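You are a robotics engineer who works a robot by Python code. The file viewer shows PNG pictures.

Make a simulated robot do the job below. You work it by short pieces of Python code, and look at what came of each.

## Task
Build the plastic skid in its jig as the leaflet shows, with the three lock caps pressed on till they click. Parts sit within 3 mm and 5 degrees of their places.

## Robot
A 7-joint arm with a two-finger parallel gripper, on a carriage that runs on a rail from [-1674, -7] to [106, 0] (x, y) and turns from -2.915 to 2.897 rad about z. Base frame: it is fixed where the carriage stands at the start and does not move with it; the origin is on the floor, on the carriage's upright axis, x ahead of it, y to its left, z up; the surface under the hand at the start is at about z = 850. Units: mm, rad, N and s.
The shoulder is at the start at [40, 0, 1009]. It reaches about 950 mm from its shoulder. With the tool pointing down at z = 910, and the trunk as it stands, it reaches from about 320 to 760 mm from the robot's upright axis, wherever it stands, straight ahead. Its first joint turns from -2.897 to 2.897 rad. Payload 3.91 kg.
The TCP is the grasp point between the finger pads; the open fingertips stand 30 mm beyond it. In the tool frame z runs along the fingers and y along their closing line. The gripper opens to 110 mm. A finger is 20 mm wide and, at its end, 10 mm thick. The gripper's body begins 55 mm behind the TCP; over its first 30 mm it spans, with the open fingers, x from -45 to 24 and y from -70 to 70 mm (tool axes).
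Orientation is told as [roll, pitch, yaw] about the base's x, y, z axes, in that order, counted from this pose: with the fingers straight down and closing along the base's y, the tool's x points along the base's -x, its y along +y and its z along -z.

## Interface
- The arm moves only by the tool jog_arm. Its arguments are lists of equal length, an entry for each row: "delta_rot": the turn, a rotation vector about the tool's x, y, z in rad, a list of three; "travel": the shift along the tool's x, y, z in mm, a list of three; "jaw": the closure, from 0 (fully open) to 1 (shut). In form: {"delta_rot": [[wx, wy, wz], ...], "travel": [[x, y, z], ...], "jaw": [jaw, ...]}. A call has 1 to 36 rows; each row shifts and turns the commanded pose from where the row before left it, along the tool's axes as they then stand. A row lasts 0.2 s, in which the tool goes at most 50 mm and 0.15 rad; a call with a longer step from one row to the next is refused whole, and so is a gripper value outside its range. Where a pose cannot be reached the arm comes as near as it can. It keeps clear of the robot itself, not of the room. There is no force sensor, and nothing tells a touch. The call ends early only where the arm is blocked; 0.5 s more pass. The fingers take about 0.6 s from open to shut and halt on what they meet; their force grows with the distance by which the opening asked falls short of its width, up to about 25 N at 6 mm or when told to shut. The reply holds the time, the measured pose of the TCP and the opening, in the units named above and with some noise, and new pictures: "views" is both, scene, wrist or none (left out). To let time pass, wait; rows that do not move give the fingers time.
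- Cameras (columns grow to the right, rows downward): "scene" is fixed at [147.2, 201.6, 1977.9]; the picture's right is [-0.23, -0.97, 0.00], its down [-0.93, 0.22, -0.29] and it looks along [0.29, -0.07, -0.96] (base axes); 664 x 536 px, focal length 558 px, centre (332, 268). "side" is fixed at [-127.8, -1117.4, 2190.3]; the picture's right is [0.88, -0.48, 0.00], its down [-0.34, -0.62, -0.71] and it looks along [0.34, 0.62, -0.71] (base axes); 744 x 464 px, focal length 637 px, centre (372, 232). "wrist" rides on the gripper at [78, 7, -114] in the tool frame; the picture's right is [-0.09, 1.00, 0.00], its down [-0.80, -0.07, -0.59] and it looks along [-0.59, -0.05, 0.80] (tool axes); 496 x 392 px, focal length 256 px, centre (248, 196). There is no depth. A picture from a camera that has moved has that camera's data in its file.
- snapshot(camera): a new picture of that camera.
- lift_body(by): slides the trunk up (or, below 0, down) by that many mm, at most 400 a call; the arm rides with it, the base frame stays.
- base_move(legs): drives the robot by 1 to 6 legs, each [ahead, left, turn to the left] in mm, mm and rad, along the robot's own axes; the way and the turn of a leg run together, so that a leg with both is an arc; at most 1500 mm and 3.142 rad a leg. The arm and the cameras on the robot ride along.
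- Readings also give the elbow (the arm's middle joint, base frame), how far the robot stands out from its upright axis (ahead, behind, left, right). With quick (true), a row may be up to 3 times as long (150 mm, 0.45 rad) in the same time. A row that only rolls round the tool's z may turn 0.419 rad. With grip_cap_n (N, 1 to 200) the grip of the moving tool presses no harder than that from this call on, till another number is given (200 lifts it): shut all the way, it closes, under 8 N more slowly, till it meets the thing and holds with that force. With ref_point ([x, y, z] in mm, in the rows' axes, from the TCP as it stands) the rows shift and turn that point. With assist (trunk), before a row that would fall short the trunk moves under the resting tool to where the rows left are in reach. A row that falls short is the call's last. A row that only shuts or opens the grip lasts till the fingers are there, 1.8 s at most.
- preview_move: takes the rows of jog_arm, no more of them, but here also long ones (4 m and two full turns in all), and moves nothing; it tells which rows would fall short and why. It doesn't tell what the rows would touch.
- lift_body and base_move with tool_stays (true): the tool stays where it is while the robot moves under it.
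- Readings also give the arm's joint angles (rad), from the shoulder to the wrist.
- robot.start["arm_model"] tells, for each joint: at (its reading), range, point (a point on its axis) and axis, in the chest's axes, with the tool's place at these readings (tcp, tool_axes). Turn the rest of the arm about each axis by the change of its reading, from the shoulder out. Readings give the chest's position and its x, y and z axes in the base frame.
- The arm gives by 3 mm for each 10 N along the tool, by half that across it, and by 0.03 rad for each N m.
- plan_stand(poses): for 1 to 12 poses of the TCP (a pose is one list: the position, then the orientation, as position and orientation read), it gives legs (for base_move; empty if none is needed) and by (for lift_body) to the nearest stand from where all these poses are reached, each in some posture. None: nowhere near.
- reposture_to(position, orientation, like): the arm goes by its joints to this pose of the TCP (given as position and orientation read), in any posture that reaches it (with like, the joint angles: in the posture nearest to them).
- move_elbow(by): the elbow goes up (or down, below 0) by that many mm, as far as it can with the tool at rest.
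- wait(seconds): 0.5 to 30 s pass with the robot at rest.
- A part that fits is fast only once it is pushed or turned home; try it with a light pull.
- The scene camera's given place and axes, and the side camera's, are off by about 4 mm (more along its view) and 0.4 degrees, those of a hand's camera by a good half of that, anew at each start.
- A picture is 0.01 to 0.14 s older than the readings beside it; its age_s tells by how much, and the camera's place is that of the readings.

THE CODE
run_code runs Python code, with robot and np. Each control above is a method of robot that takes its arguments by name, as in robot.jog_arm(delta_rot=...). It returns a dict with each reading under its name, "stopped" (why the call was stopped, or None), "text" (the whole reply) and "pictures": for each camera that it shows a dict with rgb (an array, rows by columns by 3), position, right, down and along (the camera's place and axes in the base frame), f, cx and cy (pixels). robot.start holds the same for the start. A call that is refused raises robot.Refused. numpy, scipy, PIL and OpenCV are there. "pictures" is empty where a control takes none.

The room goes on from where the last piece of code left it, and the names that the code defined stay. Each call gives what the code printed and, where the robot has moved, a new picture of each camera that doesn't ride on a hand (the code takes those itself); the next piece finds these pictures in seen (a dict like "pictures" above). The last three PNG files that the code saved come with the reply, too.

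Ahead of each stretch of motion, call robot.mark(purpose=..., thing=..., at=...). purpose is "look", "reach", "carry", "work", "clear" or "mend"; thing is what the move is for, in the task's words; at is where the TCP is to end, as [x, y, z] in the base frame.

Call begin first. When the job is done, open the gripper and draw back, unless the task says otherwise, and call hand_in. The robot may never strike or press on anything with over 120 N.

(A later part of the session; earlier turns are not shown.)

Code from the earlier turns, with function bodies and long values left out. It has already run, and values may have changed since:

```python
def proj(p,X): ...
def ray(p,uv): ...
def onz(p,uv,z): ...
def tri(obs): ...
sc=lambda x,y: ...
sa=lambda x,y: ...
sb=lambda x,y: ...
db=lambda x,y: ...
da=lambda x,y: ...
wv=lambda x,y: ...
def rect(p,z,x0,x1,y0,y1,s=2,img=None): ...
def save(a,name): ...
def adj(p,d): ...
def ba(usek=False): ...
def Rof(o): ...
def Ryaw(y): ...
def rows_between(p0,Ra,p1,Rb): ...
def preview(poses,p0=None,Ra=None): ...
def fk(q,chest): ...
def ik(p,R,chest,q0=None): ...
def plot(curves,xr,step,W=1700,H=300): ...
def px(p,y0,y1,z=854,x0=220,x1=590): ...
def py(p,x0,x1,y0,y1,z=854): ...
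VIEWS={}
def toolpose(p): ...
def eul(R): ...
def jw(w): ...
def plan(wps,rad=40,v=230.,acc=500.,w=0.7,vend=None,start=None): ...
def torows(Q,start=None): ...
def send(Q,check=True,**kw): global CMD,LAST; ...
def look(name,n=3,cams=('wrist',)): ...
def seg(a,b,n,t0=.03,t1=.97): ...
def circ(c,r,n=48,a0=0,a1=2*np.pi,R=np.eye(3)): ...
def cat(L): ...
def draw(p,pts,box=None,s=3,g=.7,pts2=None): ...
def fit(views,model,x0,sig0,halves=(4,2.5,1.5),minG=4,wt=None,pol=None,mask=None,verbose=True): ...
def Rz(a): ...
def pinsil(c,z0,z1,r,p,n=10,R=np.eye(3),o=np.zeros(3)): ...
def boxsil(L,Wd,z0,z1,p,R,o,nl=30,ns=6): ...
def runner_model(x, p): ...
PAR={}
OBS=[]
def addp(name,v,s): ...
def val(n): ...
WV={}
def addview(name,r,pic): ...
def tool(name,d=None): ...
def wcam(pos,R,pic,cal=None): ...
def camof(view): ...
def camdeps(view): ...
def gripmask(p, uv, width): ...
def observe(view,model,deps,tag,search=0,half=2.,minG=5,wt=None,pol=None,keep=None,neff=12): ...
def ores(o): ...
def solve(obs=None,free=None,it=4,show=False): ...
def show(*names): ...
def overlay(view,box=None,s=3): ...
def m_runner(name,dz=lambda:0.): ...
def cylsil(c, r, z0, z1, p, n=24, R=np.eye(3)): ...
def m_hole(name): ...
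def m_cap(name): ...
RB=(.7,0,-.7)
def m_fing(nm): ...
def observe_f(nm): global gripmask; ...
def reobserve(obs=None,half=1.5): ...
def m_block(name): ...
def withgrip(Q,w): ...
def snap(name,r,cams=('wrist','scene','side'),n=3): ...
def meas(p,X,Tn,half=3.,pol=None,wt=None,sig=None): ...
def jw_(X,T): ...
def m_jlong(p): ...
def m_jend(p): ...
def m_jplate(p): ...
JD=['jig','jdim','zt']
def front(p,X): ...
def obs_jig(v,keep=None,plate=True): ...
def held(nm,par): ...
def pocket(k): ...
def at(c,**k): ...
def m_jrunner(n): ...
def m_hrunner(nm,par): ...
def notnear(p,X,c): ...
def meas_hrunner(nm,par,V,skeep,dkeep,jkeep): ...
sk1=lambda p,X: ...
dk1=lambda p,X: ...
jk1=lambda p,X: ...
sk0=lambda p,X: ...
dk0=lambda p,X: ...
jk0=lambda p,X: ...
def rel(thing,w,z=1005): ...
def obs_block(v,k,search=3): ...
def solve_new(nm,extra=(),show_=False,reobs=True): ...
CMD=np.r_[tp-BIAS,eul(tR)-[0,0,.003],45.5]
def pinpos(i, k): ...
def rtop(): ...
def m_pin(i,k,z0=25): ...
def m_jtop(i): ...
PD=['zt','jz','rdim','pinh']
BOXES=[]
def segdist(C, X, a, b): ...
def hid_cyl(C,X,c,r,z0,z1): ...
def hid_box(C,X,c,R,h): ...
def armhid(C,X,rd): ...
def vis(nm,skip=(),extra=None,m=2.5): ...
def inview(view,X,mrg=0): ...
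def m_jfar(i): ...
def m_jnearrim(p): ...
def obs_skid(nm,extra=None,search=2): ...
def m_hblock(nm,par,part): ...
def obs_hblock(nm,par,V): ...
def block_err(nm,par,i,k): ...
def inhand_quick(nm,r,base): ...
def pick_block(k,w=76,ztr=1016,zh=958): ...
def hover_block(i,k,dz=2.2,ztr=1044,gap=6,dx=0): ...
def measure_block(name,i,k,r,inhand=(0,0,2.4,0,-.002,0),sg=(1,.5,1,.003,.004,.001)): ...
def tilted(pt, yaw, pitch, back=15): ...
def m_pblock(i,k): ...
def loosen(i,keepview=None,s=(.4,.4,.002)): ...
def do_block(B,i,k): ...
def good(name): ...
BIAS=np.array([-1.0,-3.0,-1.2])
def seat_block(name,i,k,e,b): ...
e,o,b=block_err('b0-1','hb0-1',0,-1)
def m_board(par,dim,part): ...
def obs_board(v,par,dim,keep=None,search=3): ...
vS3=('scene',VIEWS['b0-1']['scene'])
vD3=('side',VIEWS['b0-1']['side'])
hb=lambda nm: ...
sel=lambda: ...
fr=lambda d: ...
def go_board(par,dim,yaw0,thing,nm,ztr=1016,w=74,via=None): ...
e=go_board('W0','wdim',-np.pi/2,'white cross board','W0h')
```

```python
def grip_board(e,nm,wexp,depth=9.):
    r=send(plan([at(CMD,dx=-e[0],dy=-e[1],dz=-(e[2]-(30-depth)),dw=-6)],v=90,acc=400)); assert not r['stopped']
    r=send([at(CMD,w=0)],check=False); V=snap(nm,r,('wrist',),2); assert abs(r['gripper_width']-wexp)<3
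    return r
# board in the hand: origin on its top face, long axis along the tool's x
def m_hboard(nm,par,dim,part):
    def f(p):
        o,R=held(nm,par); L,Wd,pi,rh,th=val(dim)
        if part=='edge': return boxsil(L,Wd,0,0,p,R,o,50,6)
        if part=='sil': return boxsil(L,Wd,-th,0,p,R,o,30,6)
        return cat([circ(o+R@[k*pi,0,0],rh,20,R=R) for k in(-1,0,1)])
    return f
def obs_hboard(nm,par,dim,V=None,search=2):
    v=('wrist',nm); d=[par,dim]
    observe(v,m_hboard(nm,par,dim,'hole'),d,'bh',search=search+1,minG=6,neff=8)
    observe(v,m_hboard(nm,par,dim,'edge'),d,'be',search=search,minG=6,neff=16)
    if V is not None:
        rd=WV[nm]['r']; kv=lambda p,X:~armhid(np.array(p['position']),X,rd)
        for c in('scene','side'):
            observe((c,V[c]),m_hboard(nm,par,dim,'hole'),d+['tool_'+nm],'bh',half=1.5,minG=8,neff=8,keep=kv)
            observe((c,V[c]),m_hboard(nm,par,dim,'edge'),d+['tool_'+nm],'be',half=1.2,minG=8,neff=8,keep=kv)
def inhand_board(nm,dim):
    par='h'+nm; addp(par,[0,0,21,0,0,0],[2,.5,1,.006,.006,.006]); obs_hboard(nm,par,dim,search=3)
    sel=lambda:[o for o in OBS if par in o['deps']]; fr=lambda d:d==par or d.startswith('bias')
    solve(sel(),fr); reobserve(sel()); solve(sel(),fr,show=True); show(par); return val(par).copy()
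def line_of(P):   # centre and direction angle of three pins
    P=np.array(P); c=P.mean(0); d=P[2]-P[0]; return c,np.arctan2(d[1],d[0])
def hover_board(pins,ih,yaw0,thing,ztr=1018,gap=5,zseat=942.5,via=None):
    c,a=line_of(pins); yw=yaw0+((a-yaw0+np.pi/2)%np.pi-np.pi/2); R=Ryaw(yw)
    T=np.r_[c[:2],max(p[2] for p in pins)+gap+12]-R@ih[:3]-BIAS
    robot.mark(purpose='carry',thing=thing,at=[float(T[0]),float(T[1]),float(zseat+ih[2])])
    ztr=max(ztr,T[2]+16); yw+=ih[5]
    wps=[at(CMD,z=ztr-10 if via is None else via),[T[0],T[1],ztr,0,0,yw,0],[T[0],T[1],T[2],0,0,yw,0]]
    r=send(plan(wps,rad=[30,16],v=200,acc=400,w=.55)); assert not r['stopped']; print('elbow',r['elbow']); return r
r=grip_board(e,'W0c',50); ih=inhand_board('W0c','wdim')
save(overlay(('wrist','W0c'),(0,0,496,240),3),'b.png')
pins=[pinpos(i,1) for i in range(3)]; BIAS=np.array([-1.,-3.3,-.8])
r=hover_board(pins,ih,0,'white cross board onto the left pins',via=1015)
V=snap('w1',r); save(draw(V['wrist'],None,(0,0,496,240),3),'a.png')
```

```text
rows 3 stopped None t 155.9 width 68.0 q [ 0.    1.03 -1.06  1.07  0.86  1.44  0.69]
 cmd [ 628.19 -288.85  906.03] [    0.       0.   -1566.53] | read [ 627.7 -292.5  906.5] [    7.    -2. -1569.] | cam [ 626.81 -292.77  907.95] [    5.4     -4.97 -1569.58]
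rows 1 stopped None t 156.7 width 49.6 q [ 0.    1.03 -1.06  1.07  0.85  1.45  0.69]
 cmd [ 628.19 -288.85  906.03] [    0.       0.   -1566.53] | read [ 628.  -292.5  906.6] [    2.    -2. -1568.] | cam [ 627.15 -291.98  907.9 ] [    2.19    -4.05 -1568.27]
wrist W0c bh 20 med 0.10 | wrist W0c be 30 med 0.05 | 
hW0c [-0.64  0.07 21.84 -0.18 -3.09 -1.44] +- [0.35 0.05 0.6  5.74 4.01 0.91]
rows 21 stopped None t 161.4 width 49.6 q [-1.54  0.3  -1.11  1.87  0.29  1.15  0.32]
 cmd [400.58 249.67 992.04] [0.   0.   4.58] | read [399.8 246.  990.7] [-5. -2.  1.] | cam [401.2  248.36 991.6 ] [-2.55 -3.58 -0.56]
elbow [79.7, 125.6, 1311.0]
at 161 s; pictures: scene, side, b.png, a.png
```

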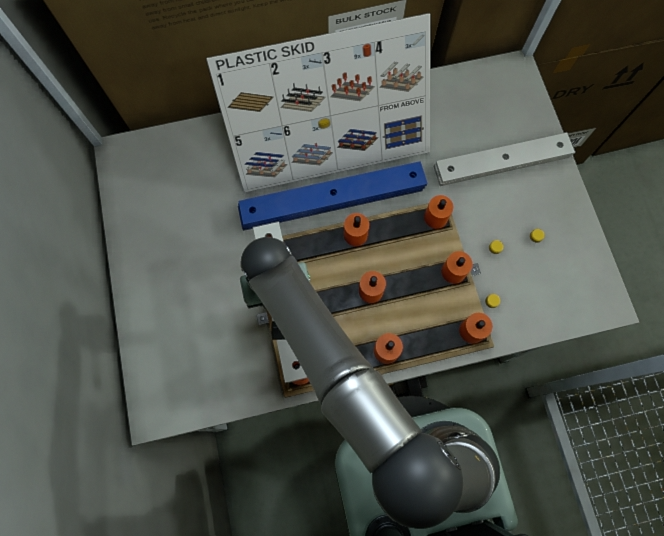

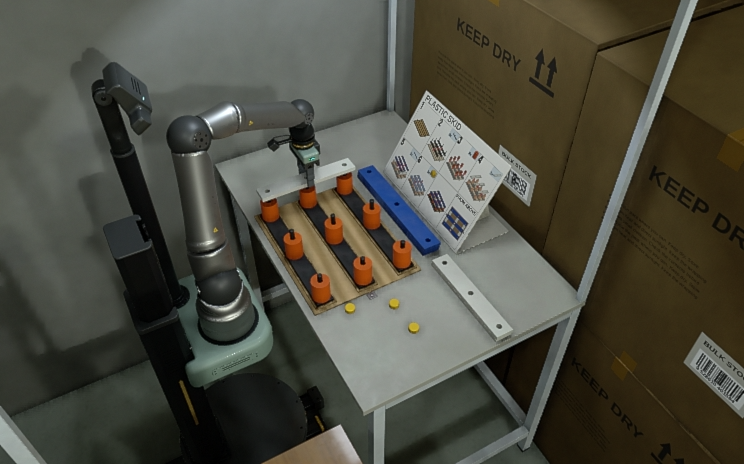

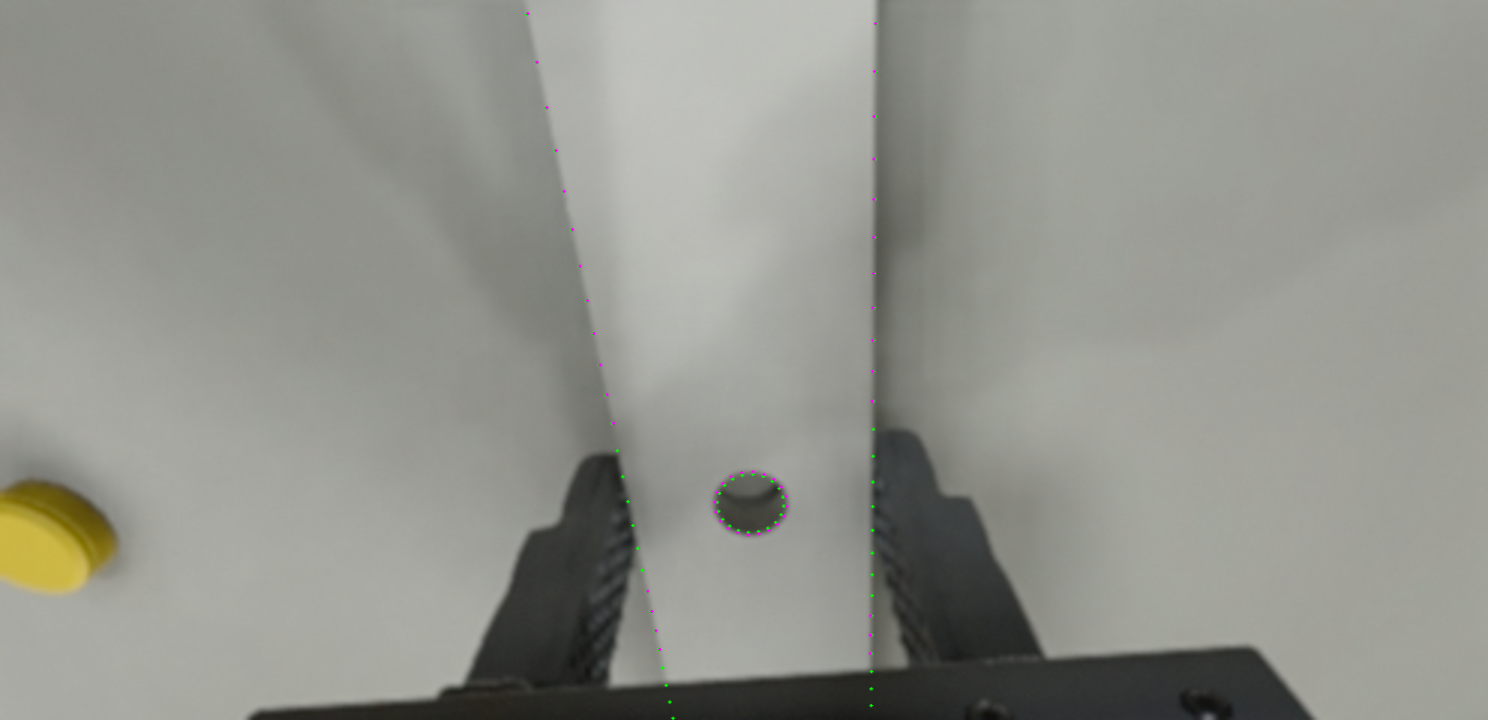

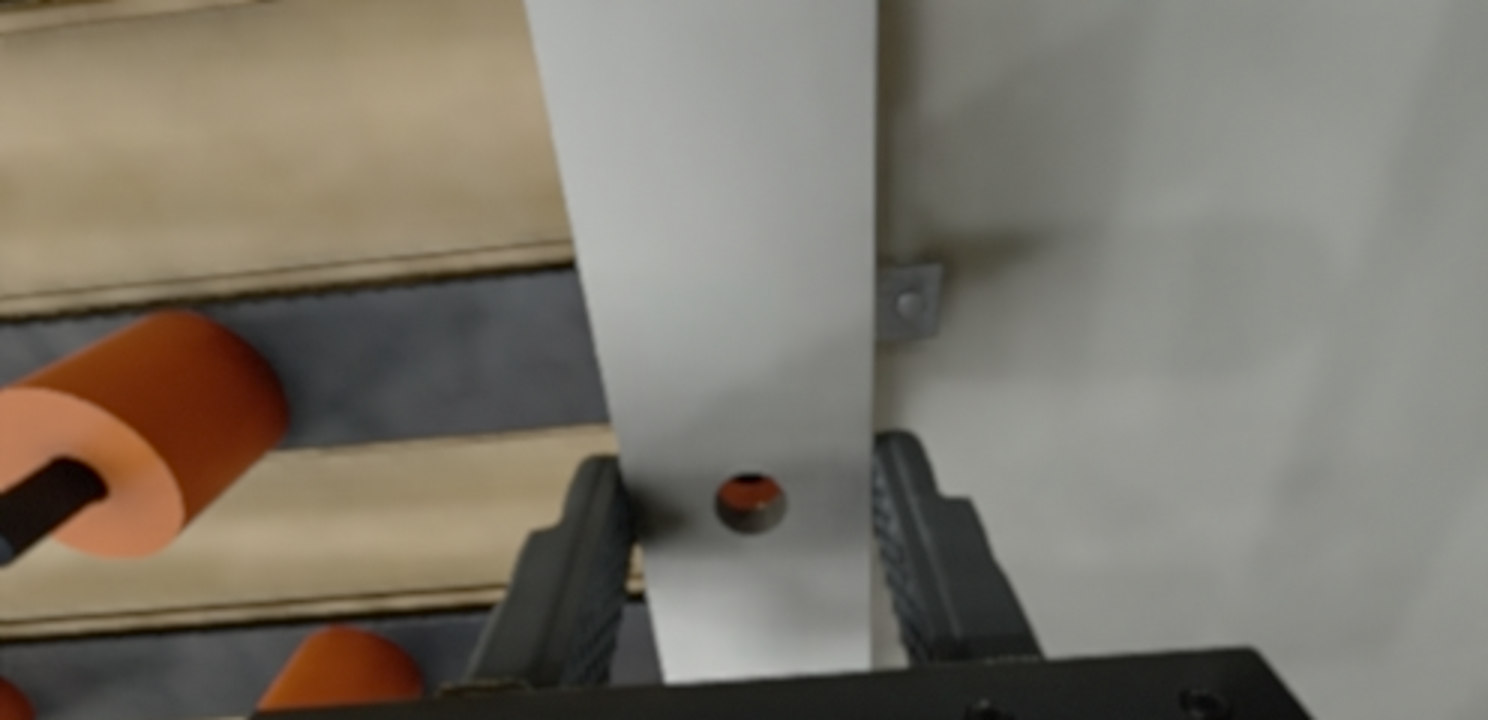

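```python
def obs_pins_fixed(nm,extra=None,z0=62,only=None):
    V=VIEWS[nm]
    for c in('scene','side'):
        for i in range(3):
            for k in(-1,0,1):
                if only is not None and (i,k) not in only: continue
                zz=z0 if np.isscalar(z0) else z0[(i,k)]
                observe((c,V[c]),m_pin(i,k,zz),PD+['J%d'%i],'p%d%d'%(i,k),half=1.3,minG=8,neff=5,keep=vis(nm,[('p',i,k),('b',i,k)],extra,m=1.5))
def board_occl(nm,par,dim,m=3):
    o,R=held(nm,par); L,Wd,pi,rh,th=val(dim); return lambda C,X:hid_box(C,X,o-R[:,2]*6,R,np.array([L/2+m,Wd/2+m,6.5]))
def board_err(nm,par,dim,pins):
    o,R=held(nm,par); pi=val(dim)[2]; H=[o+R@[k*pi,0,-12] for k in(-1,0,1)]
    H.sort(key=lambda h:np.dot(h,np.array(pins[2])-pins[0])); E=np.array(H)-pins
    c,a=line_of(pins); ch,ah=line_of(H); print('hole-pin\n',E,'\nmean',E.mean(0),'angle',(ah-a)*1000,'| tool-cmd',tool(nm)[0]-WV[nm]['cmd'][:3],(eul(tool(nm)[1])-WV[nm]['cmd'][3:6])*1000)
    return E,ah-a
def solve_board(nm,par,Js=('J0','J1','J2'),show_=True):
    fr=lambda d:d in('tool_'+nm,par)+tuple(Js) or d.startswith('bias')
    sel=lambda:[o for o in OBS if 'tool_'+nm in o['deps'] or any(j in o['deps'] for j in Js)]
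    solve(sel(),fr); reobserve(sel(),1.2); solve(sel(),fr)
    if show_: print([(o['key'][0][:2],o['key'][2],int(o['ok'].sum()),round(float(np.median(np.abs(ores(o)))),2)) for o in sel() if 'tool_'+nm in o['deps']])
    show(par,'tool_'+nm,*Js)
for i in range(3): loosen(i,s=(.6,.6,.003))
addp('hw1',ih,[.5,.2,.6,.006,.008,.002]); PAR['tool_w1']['s']=np.array([1,1,.8,.0015,.0015,.0015])
ex=board_occl('w1','hw1','wdim'); obs_pins_fixed('W0h'); obs_pins_fixed('w1',ex); obs_skid('w1',ex); obs_hboard('w1','hw1','wdim',V)
solve_board('w1','hw1'); pins=[pinpos(i,1) for i in range(3)]; print(np.array(pins)); E,da=board_err('w1','hw1','wdim',pins)
save(overlay(('wrist','w1'),(0,0,496,240),3),'a.png'); save(overlay(('scene',VIEWS['W0h']['scene']),(245,195,445,400),5),'b.png'); save(overlay(('side',V['side']),(245,135,425,310),6),'c.png')
```

```text
[('wr', 'jl', 27, 0.07), ('wr', 'jf1', 8, 0.11), ('wr', 'p10', 11, 0.04), ('wr', 'bh', 17, 0.1), ('wr', 'be', 29, 0.13), ('sc', 'be', 19, 0.14), ('si', 'bh', 40, 0.07), ('si', 'be', 56, 0.11)]
hw1 [-0.76 -0.07 21.9   0.03  0.06  0.64] +- [0.18 0.05 0.31 5.6  2.3  0.79]
tool_w1 [ 0.81  0.67  0.05 -0.19 -0.99 -0.15] +- [0.18 0.2  0.31 1.26 1.26 0.84]
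J0 [275.4   70.8    2.83] +- [0.13 0.14 0.91]
J1 [400.81  71.04   4.66] +- [0.12 0.13 0.96]
J2 [525.66  72.07   0.26] +- [0.18 0.13 1.29]
[[274.91 245.81 952.4 ]
 [399.99 246.04 952.4 ]
 [525.62 247.08 952.4 ]]
hole-pin
 [[ 1.35  0.59  4.09]
 [ 1.48  0.38  4.45]
 [ 1.06 -0.62  4.82]] 
mean [1.3  0.12 4.45] angle -4.847145723678971 | tool-cmd [ 0.03 -3.   -1.29] [-5.19 -2.99 -3.73]
at 161 s; pictures: a.png, b.png, c.png
```

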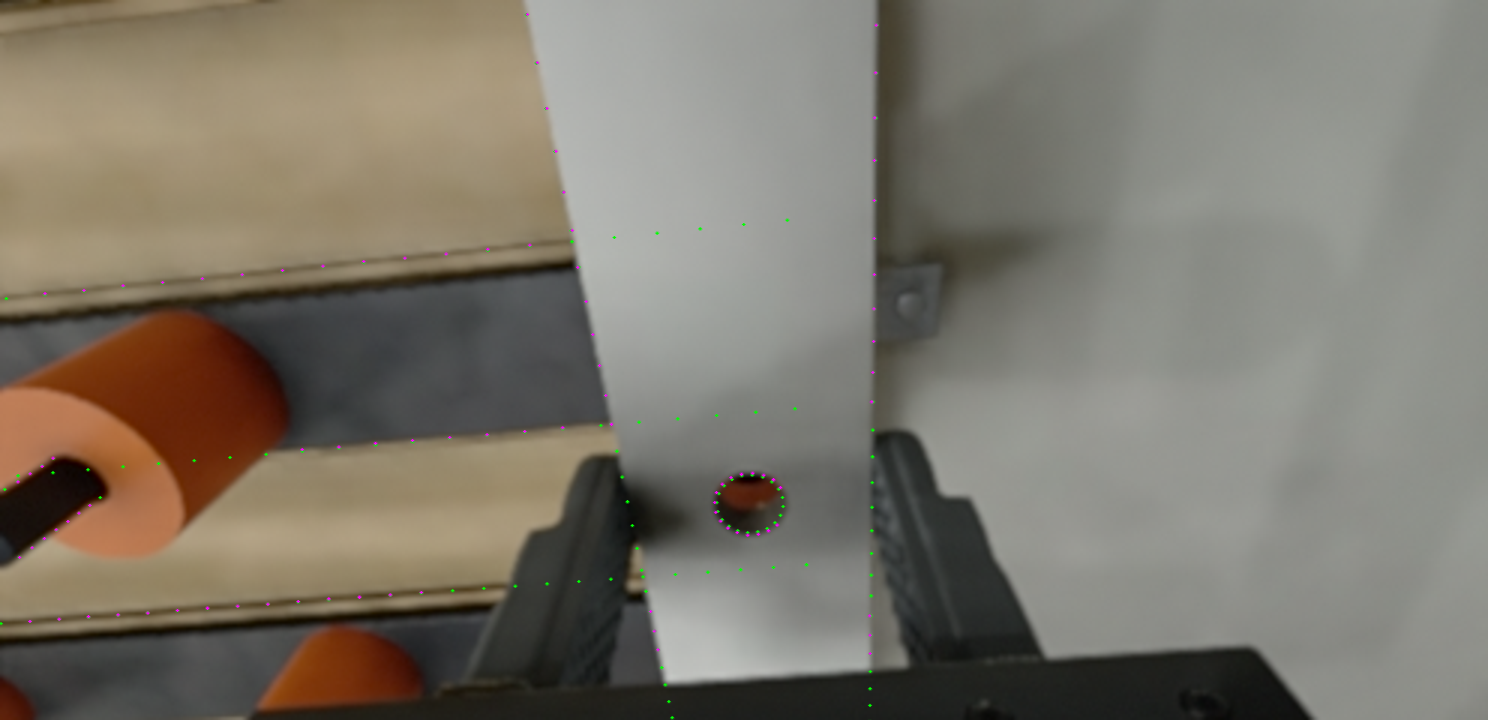

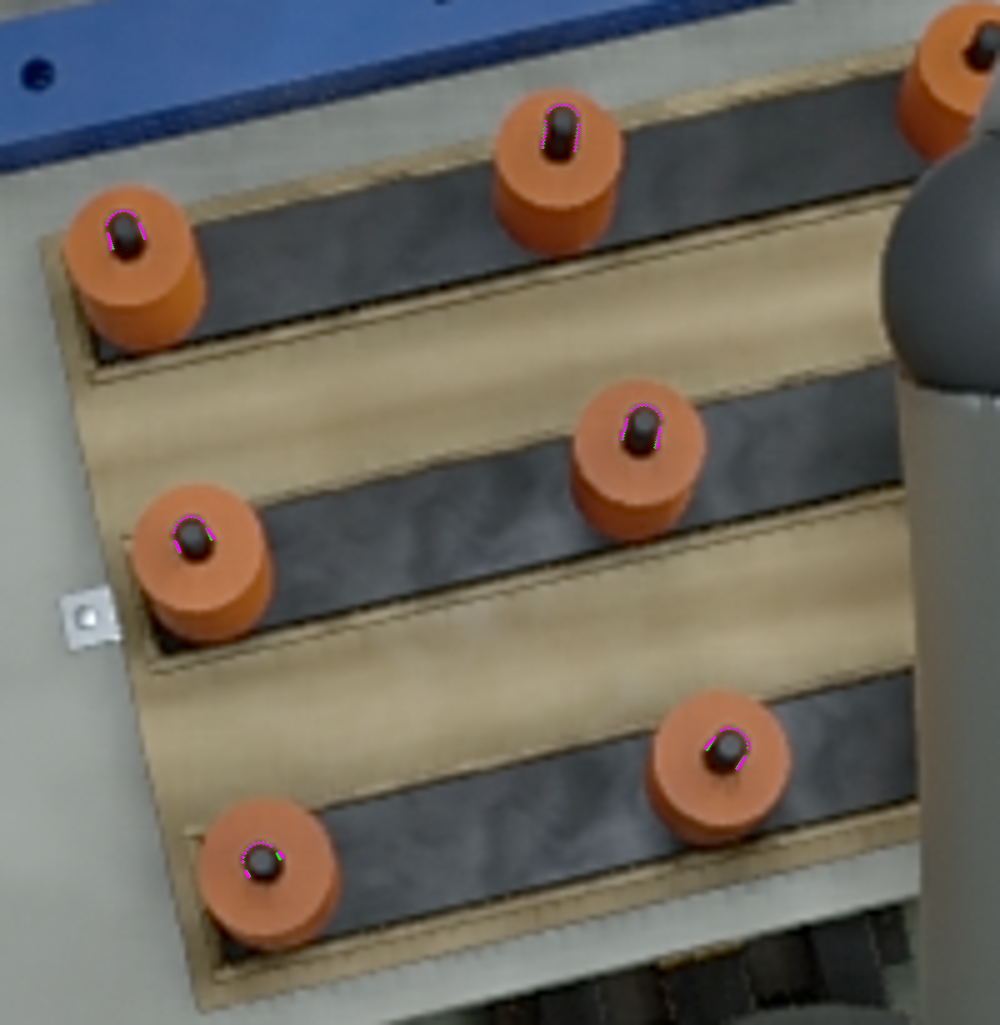

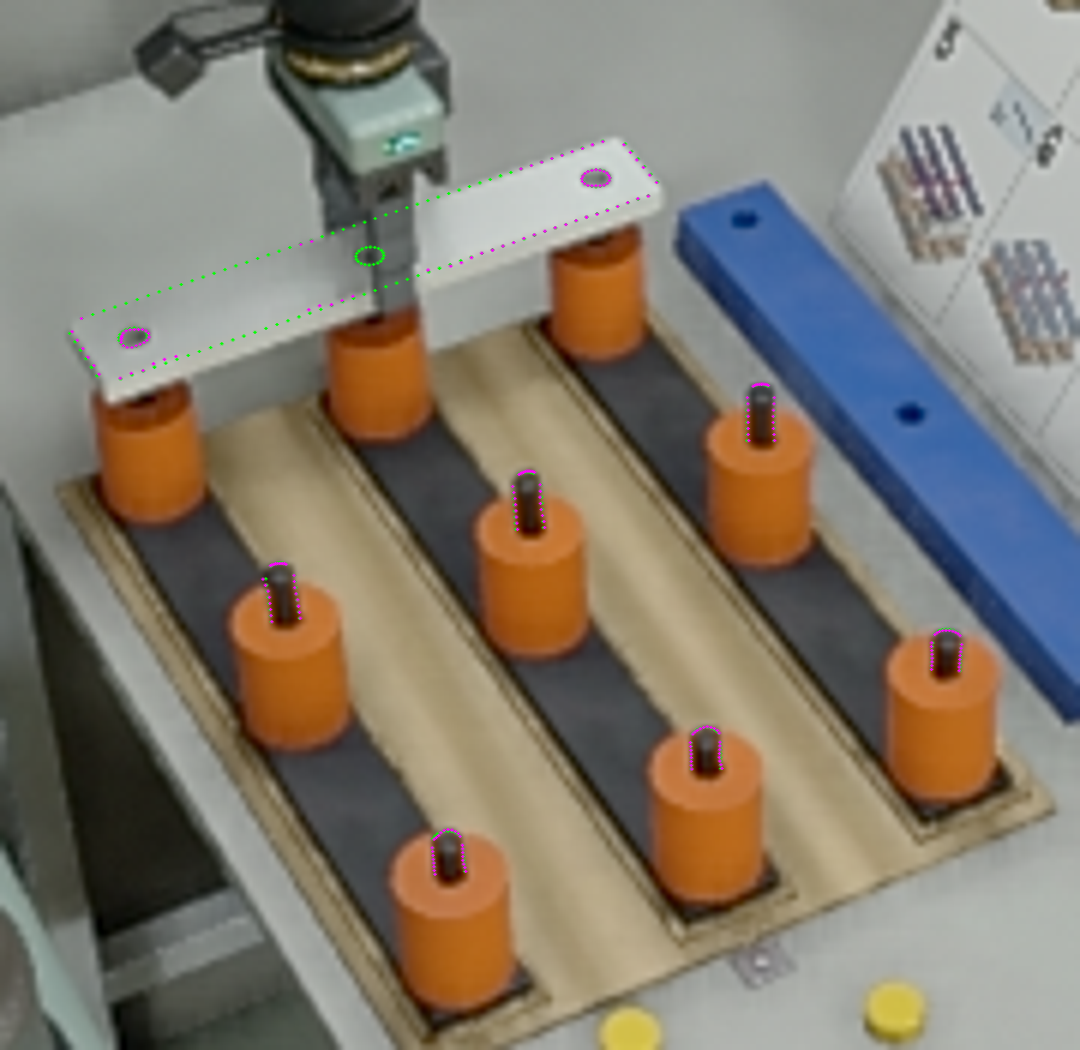

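```python
def check_board(nm,r,base,dim,pins,zs=0):
    V=snap(nm,r); par='h'+nm; addp(par,val(base),[1,.3,2,.01,.03,.005]); PAR['tool_'+nm]['s']=np.array([1,1,1,.002,.002,.002])
    ex=board_occl(nm,par,dim); obs_skid(nm,ex); obs_hboard(nm,par,dim,V); solve_board(nm,par,(),False)
    E,da=board_err(nm,par,dim,pins); OBS[:]=[o for o in OBS if 'tool_'+nm not in o['deps'] or not any(j in o['deps'] for j in('J0','J1','J2'))]
    return E,da
def enter_board(nm,dim,pins,E,da,past=5.5,kyaw=.9):
    m=E.mean(0); g=E[:,2].min(); c=at(CMD,dx=-m[0],dy=-m[1],dyaw=-da*kyaw); tot=E[:,2].max()+past
    Q=[at(c,dz=-g*.25),at(c,dz=-g*.6)]; n=int(np.ceil((tot-g*.6)/3.2)); Q+=[at(c,dz=-z) for z in np.linspace(g*.6,tot,n+1)[1:]]
    r=send(Q); assert not r['stopped']
    return check_board(nm+'a',r,'h'+nm,dim,pins)
def lower_board(nm,dim,pins,E,zbot):
    d=(E[:,2]+np.array(pins)[:,2]).mean()-zbot
    r=send(plan([at(CMD,dz=-d)],v=50,acc=300)); assert not r['stopped']
    return check_board(nm+'s',r,'h'+nm+'a',dim,pins)
E,da=enter_board('w1','wdim',pins,E,da)
assert E[:,2].max()<-3.5
E,da=lower_board('w1','wdim',pins,E,929.7)
save(draw(VIEWS['w1s']['wrist'],None,(0,0,496,240),3),'a.png'); save(draw(VIEWS['w1s']['side'],None,(245,135,425,310),6),'c.png')
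```

```text
rows 5 stopped None t 162.6 width 49.6 q [-1.53  0.31 -1.1   1.89  0.3   1.13  0.31]
 cmd [399.28 249.55 981.71] [0.   0.   8.94] | read [400.5 247.1 980.3] [-2. -1.  8.] | cam [399.41 247.72 981.99] [-2.3  -2.19  8.7 ]
hw1a [-0.87 -0.06 22.04  3.29  1.14  1.2 ] +- [0.23 0.05 0.39 8.48 2.57 0.84]
tool_w1a [-1.23 -0.58  0.61 -1.81 -1.72  1.51] +- [0.19 0.21 0.36 1.61 1.59 0.91]
hole-pin
 [[ 0.1  -0.55 -5.72]
 [ 0.22  0.25 -5.52]
 [-0.2   0.26 -5.33]] 
mean [ 0.04 -0.01 -5.52] angle 3.2458093295913244 | tool-cmd [-0.02 -3.04 -0.81] [-3.82 -2.71  0.57]
rows 3 stopped None t 163.4 width 49.6 q [-1.51  0.33 -1.08  1.92  0.32  1.09  0.29]
 cmd [399.28 249.55 964.54] [0.   0.   8.94] | read [399.2 246.5 964.7] [-1. -1.  8.] | cam [398.65 249.36 965.34] [-0.5  -4.33  9.13]
hw1s [-0.47 -0.06 21.79  2.67 -0.79  0.74] +- [0.23 0.05 0.37 8.28 2.66 0.86]
tool_w1s [-0.06  0.04  0.64 -1.64 -0.78  1.56] +- [0.18 0.09 0.3  1.6  1.58 1.  ]
hole-pin
 [[ -0.43  -0.55 -21.17]
 [ -0.31   0.32 -20.85]
 [ -0.73   0.39 -20.52]] 
mean [ -0.49   0.05 -20.85] angle 3.776397120155972 | tool-cmd [-0.14 -3.01  0.8 ] [-2.65 -1.77  0.63]
at 163 s; pictures: scene, side, a.png, c.png
```

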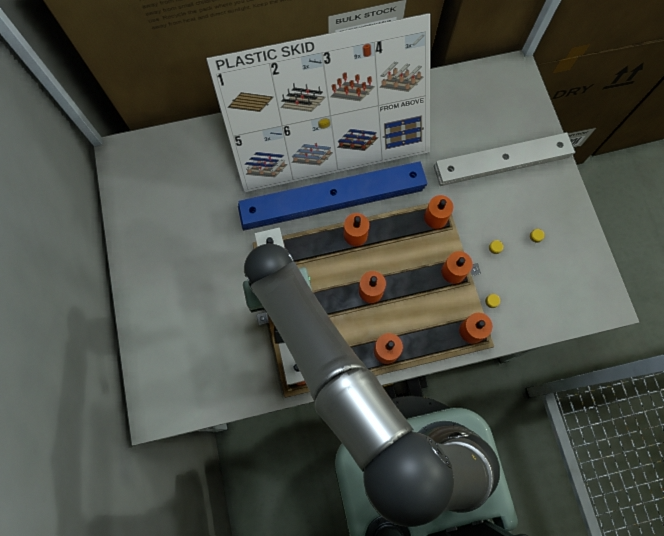

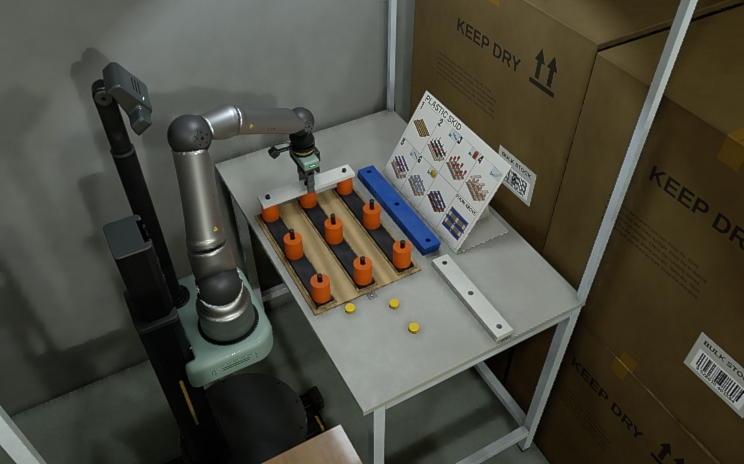

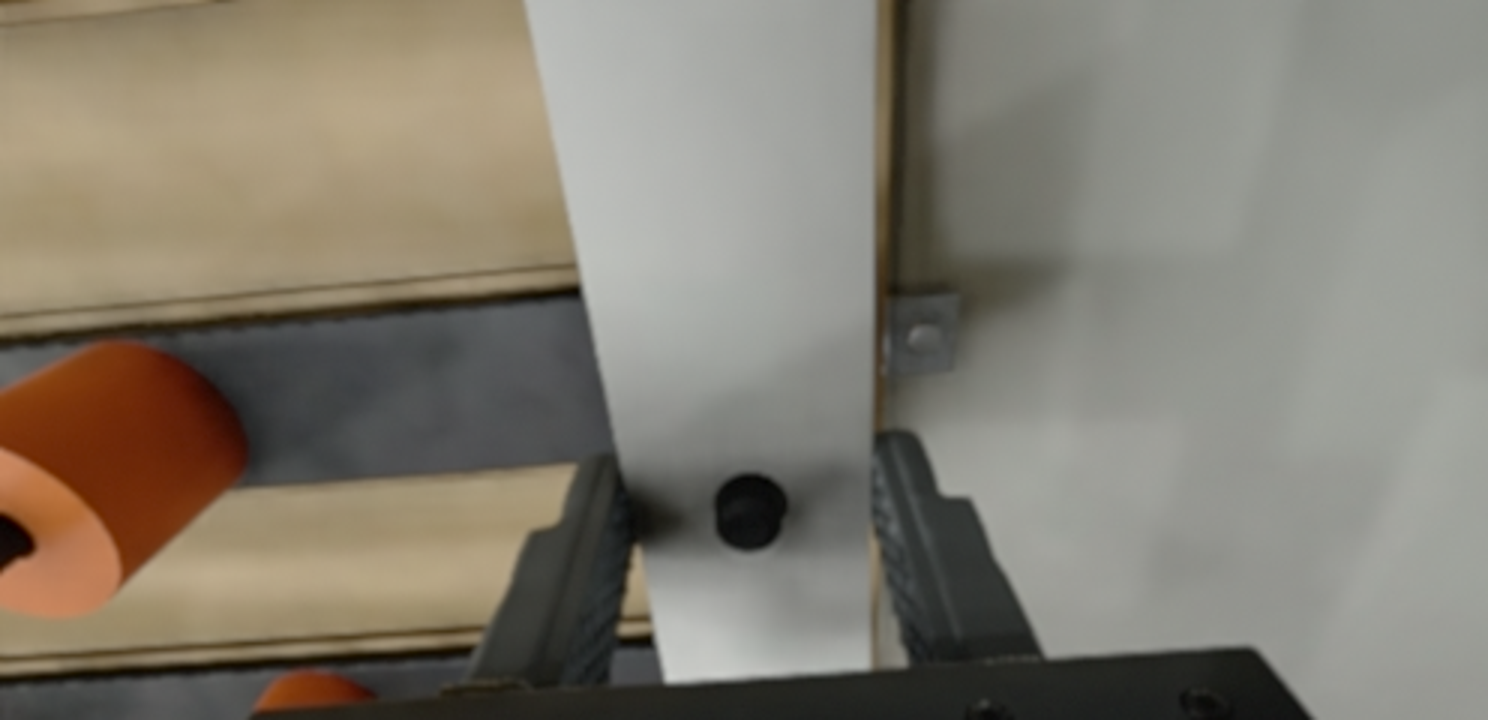

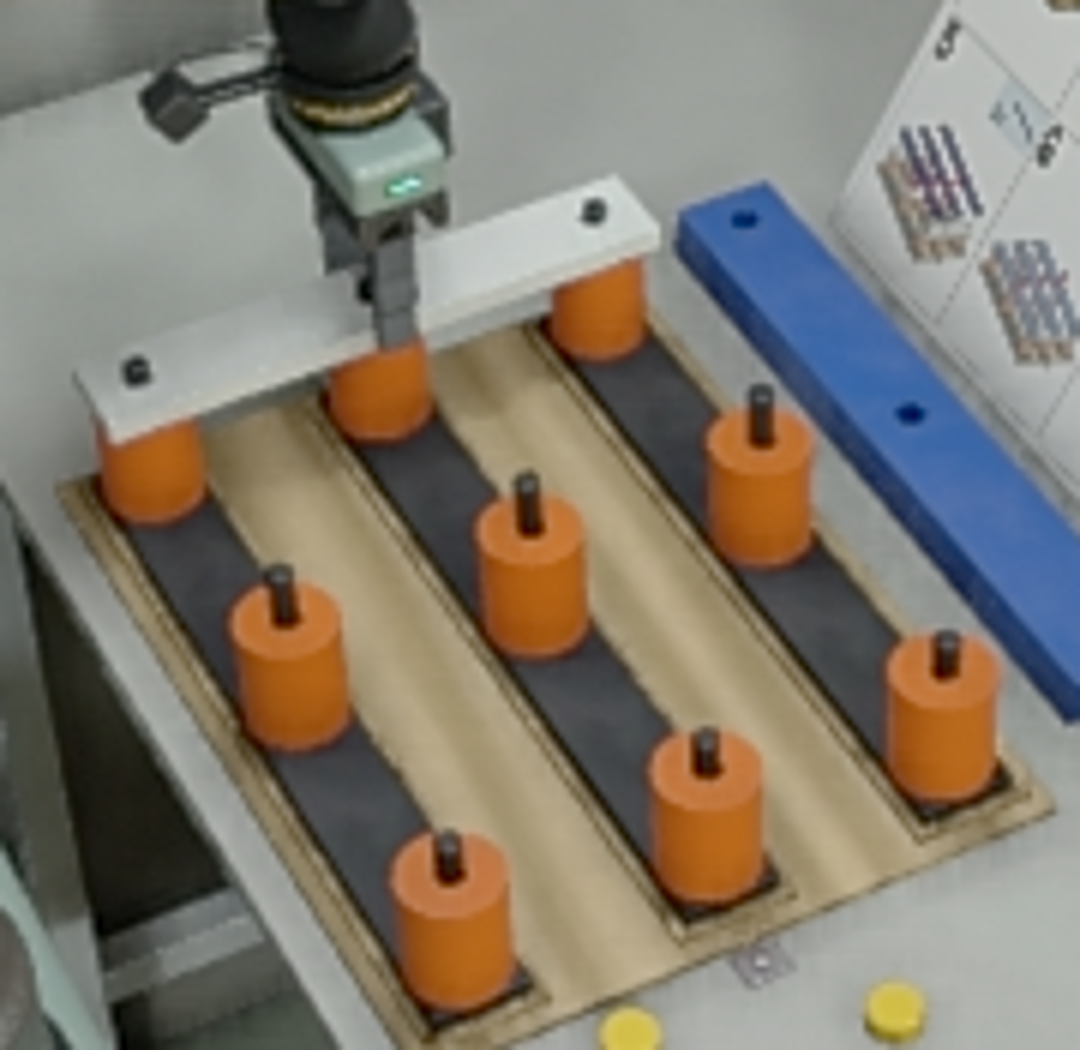

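```python
def m_pblock(i,k):
    def f(p):
        P=pinpos(i,k); d=val('pb%d%d'%(i,k)); X,T=cylsil([P[0]+d[0],P[1]+d[1],0],val('bdim')[0],0,rtop()+60.1+d[2],p,30); return X[:30],T[:30]
    return f
def m_pblockrim(i,k):
    def f(p):
        P=pinpos(i,k); d=val('pb%d%d'%(i,k)); return circ([P[0]+d[0],P[1]+d[1],rtop()+60.1+d[2]],val('bdim')[0],40)
    return f
for i in range(3):
    row=[]
    for k in(1,0,-1):
        n='pb%d%d'%(i,k); addp(n,[0,0,1],[.6,.6,5]); os_=[]
        for nm in('W0h','w1','b0-1'):
            if nm=='w1' and k==1 or nm=='b0-1' and (i,k)==(0,-1): continue
            for c in('scene','side'):
                o_=observe((c,VIEWS[nm][c]),m_pblockrim(i,k),[n],n,half=1.5,minG=8,keep=vis(nm,[('b',i,k)],m=1.5))
                if o_['ok'].sum()>=4: os_.append(o_)
        solve(os_,lambda d:d==n or d.startswith('bias')); row.append(rtop()+60.1+val(n)[2]); OBS[:]=[o for o in OBS if n not in o['deps']]
    print('block tops row',i,np.array(row))
def next_board(par,prev,dim,nm,dy=0,extra=None):
    addp(par,val(prev)+[0,dy,-12,0],[4,5,.6,.02]); V=VIEWS[nm]; rd=WV[nm]['r']; kv=vis(nm,extra=extra)
    for c in('scene','side'): obs_board((c,V[c]),par,dim,kv,search=3)
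    sel=lambda:[o for o in OBS if par in o['deps']]; fr=lambda d:d==par or d.startswith('bias')
    solve(sel(),fr); reobserve(sel()); solve(sel(),fr,show=True); show(par)
next_board('W1','W0','wdim','w1s',2)
def add_box(nm,dim):
    o,R=held(nm,'h'+nm); L,Wd,pi,rh,th=val(dim); BOXES.append((o-R[:,2]*6,R,np.array([L/2,Wd/2,6.2])))
add_box('w1s','wdim')
rel('white cross board',74,1020); BIAS=np.array([-.8,-4.2,-.4])
e=go_board('W1','wdim',-np.pi/2,'white cross board','W1h',ztr=1024)
```

```text
block tops row 0 [929.68 930.51 930.16]
block tops row 1 [929.9  930.8  930.39]
block tops row 2 [929.76 930.71 930.27]
scene  W1h 48 med 0.05 | scene  W1e 72 med 0.05 | side  W1h 48 med 0.08 | side  W1e 72 med 0.04 | 
W1 [ 627.24 -290.35  872.69    4.15] +- [0.16 0.16 0.26 1.3 ]
rows 1 stopped None t 164.0 width 73.9 q [-1.51  0.33 -1.08  1.92  0.33  1.08  0.29]
 cmd [399.28 249.55 964.54] [0.   0.   8.94] | read [398.6 246.3 961.7] [-1. -2.  9.] | cam [399.92 248.57 964.41] [ 1.49 -4.06  8.97]
rows 19 stopped None t 168.2 width 73.9 q [ 0.    1.01 -1.05  1.05  0.83  1.47  0.7 ]
 cmd [ 628.04 -286.15  919.69] [    0.       0.   -1566.64] | read [ 627.2 -290.5  919.8] [    0.     1. -1567.] | cam [ 626.74 -289.39  921.51] [    0.37    -1.43 -1566.95]
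elbow [373.1, -33.4, 1136.5]
wrist W1h W1h 16 med 0.08 | wrist W1h W1e 41 med 0.05 | 
hand minus board [ 0.67  0.63 46.83] rot [0.02 1.18 0.38] tool-cmd [-0.13 -3.57 -0.17]
at 168 s; pictures: scene, side, a.png
```

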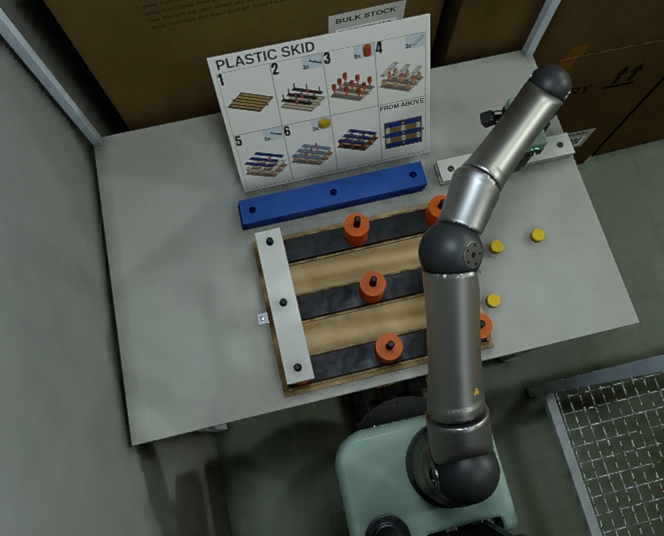

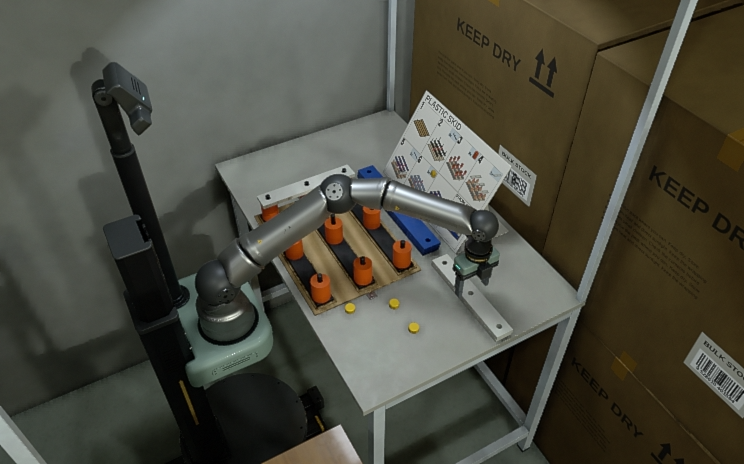

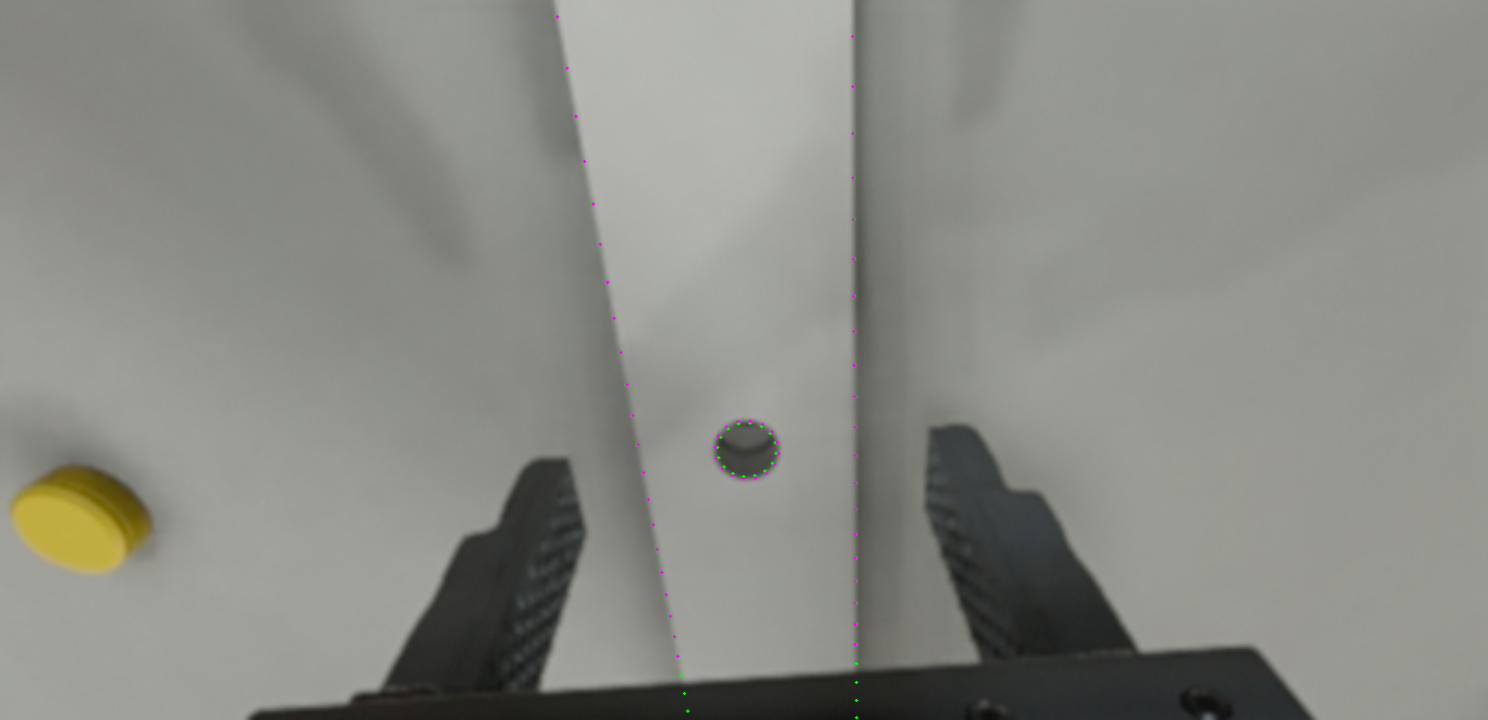

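```python
def pre_pins(nm,z0):
    for i in range(3): loosen(i,s=(.5,.5,.0025))
    obs_pins_fixed(nm,z0=z0); Js=('J0','J1','J2')
    sel=[o for o in OBS if any(j in o['deps'] for j in Js)]; solve(sel,lambda d:d in Js or d.startswith('bias')); show(*Js)
Z0={(i,k):(75 if k==1 else 62) for i in range(3) for k in(-1,0,1)}
pre_pins('W1h',Z0)
r=grip_board(e,'W1c',50,9.5); ih=inhand_board('W1c','wdim')
pins=[pinpos(i,0) for i in range(3)]; BIAS=np.array([-.2,-3.2,-1.])
r=hover_board(pins,ih+[0,0,0,0,0,.003],0,'white cross board onto the middle pins',via=1015)
def measure_board(nm,r,ih,dim,col=None,row=None):
    V=snap(nm,r); par='h'+nm; addp(par,ih,[.5,.2,.6,.006,.008,.002]); PAR['tool_'+nm]['s']=np.array([1,1,.8,.0015,.0015,.0015])
    ex=board_occl(nm,par,dim); obs_pins_fixed(nm,ex,Z0); obs_skid(nm,ex); obs_hboard(nm,par,dim,V); solve_board(nm,par)
    pins=[pinpos(i,col) for i in range(3)] if col is not None else [pinpos(row,k) for k in(-1,0,1)]
    E,da=board_err(nm,par,dim,pins); save(overlay(('wrist',nm),(0,0,496,240),3),'a.png'); return pins,E,da
def obs_skid(nm,extra=None,search=2):
    v=('wrist',nm); kv=vis(nm,extra=extra); p=camof(v); C=p['position']
    observe(v,m_jnearrim,JD,'jl',half=3,minG=4,pol='valley',keep=lambda p,X:kv(p,X)&(X[:,0]>p['position'][0]+25),neff=15)
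    observe(v,m_jplate,JD+['jplate'],'jp',half=3,minG=4,wt=RB,keep=lambda p,X:kv(p,X)&((X[:,0]>560)|(np.abs(X[:,1]-72)>208)|(X[:,0]<240)),neff=12)
    for i in range(3):
        if val('J%d'%i)[0]>C[0]: observe(v,m_jfar(i),PD+['J%d'%i],'jf%d'%i,half=3,minG=8,keep=kv,neff=10)
        for k in(-1,0,1):
            if inview(v,pinpos(i,k)-[0,0,20],60) and Z0[(i,k)]<val('pinh')[0 if k else 1]-2:
                observe(v,m_pin(i,k,Z0[(i,k)]),PD+['J%d'%i],'p%d%d'%(i,k),half=3,minG=6,neff=8,keep=vis(nm,[('p',i,k),('b',i,k)],extra))
pins,E,da=measure_board('w0',r,ih,'wdim',col=0)
```

```text
J0 [275.43  70.91   3.15] +- [0.25 0.26 1.87]
J1 [400.75  71.06   4.53] +- [0.28 0.24 1.96]
J2 [525.63  72.    -0.28] +- [0.3  0.23 2.  ]
rows 3 stopped None t 169.5 width 67.5 q [-0.01  1.04 -1.06  1.09  0.87  1.43  0.68]
 cmd [ 627.37 -286.77  893.36] [    0.       0.   -1566.64] | read [ 626.7 -290.2  894.6] [    0.     1. -1565.] | cam [ 626.9  -289.38  895.61] [   -0.81    -1.35 -1567.  ]
rows 1 stopped None t 170.2 width 49.8 q [-0.01  1.04 -1.06  1.09  0.87  1.43  0.68]
 cmd [ 627.37 -286.77  893.36] [    0.       0.   -1566.64] | read [ 626.8 -290.2  894.6] [    0.     1. -1565.] | cam [ 626.9  -289.48  895.61] [   -0.78    -1.35 -1567.09]
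wrist W1c bh 20 med 0.12 | wrist W1c be 30 med 0.06 | 
hW1c [-0.75  0.03 21.18 -0.62 -1.93  1.84] +- [0.36 0.05 0.59 5.75 4.02 0.93]
rows 21 stopped None t 174.9 width 49.8 q [-1.46 -0.1  -1.2   2.06 -0.1   1.12  0.3 ]
 cmd [ 400.06   74.49 1002.18] [0.   0.   9.22] | read [ 399.3   71.2 1002.1] [-2. -3.  8.] | cam [ 397.9    72.06 1001.82] [-3.04 -3.87  7.68]
elbow [72.7, -28.1, 1330.8]
[('wr', 'jl', 32, 0.07), ('wr', 'jp', 9, 0.13), ('wr', 'jf1', 18, 0.12), ('wr', 'p1-1', 26, 0.15), ('wr', 'bh', 17, 0.17), ('wr', 'be', 30, 0.18), ('sc', 'bh', 30, 0.11), ('sc', 'be', 51, 0.15), ('si', 'bh', 44, 0.13), ('si', 'be', 81, 0.07)]
hw0 [-0.87  0.01 21.14 -0.36  0.63  2.18] +- [0.16 0.05 0.26 5.68 2.25 0.76]
tool_w0 [-0.39 -0.31 -0.68 -0.38 -0.79  1.  ] +- [0.14 0.14 0.22 0.87 1.04 0.46]
J0 [275.65  70.76   2.01] +- [0.19 0.24 1.57]
J1 [400.76  71.03   5.66] +- [0.16 0.16 0.74]
J2 [525.95  71.94  -1.33] +- [0.23 0.17 1.55]
hole-pin
 [[-0.96 -0.79  4.89]
 [-0.86 -0.2   5.28]
 [-0.84 -0.25  5.68]] 
mean [-0.89 -0.41  5.28] angle 2.130818721830947 | tool-cmd [-1.15 -3.6  -0.76] [-2.38 -3.78 -0.22]
at 175 s; pictures: scene, side, a.png
```

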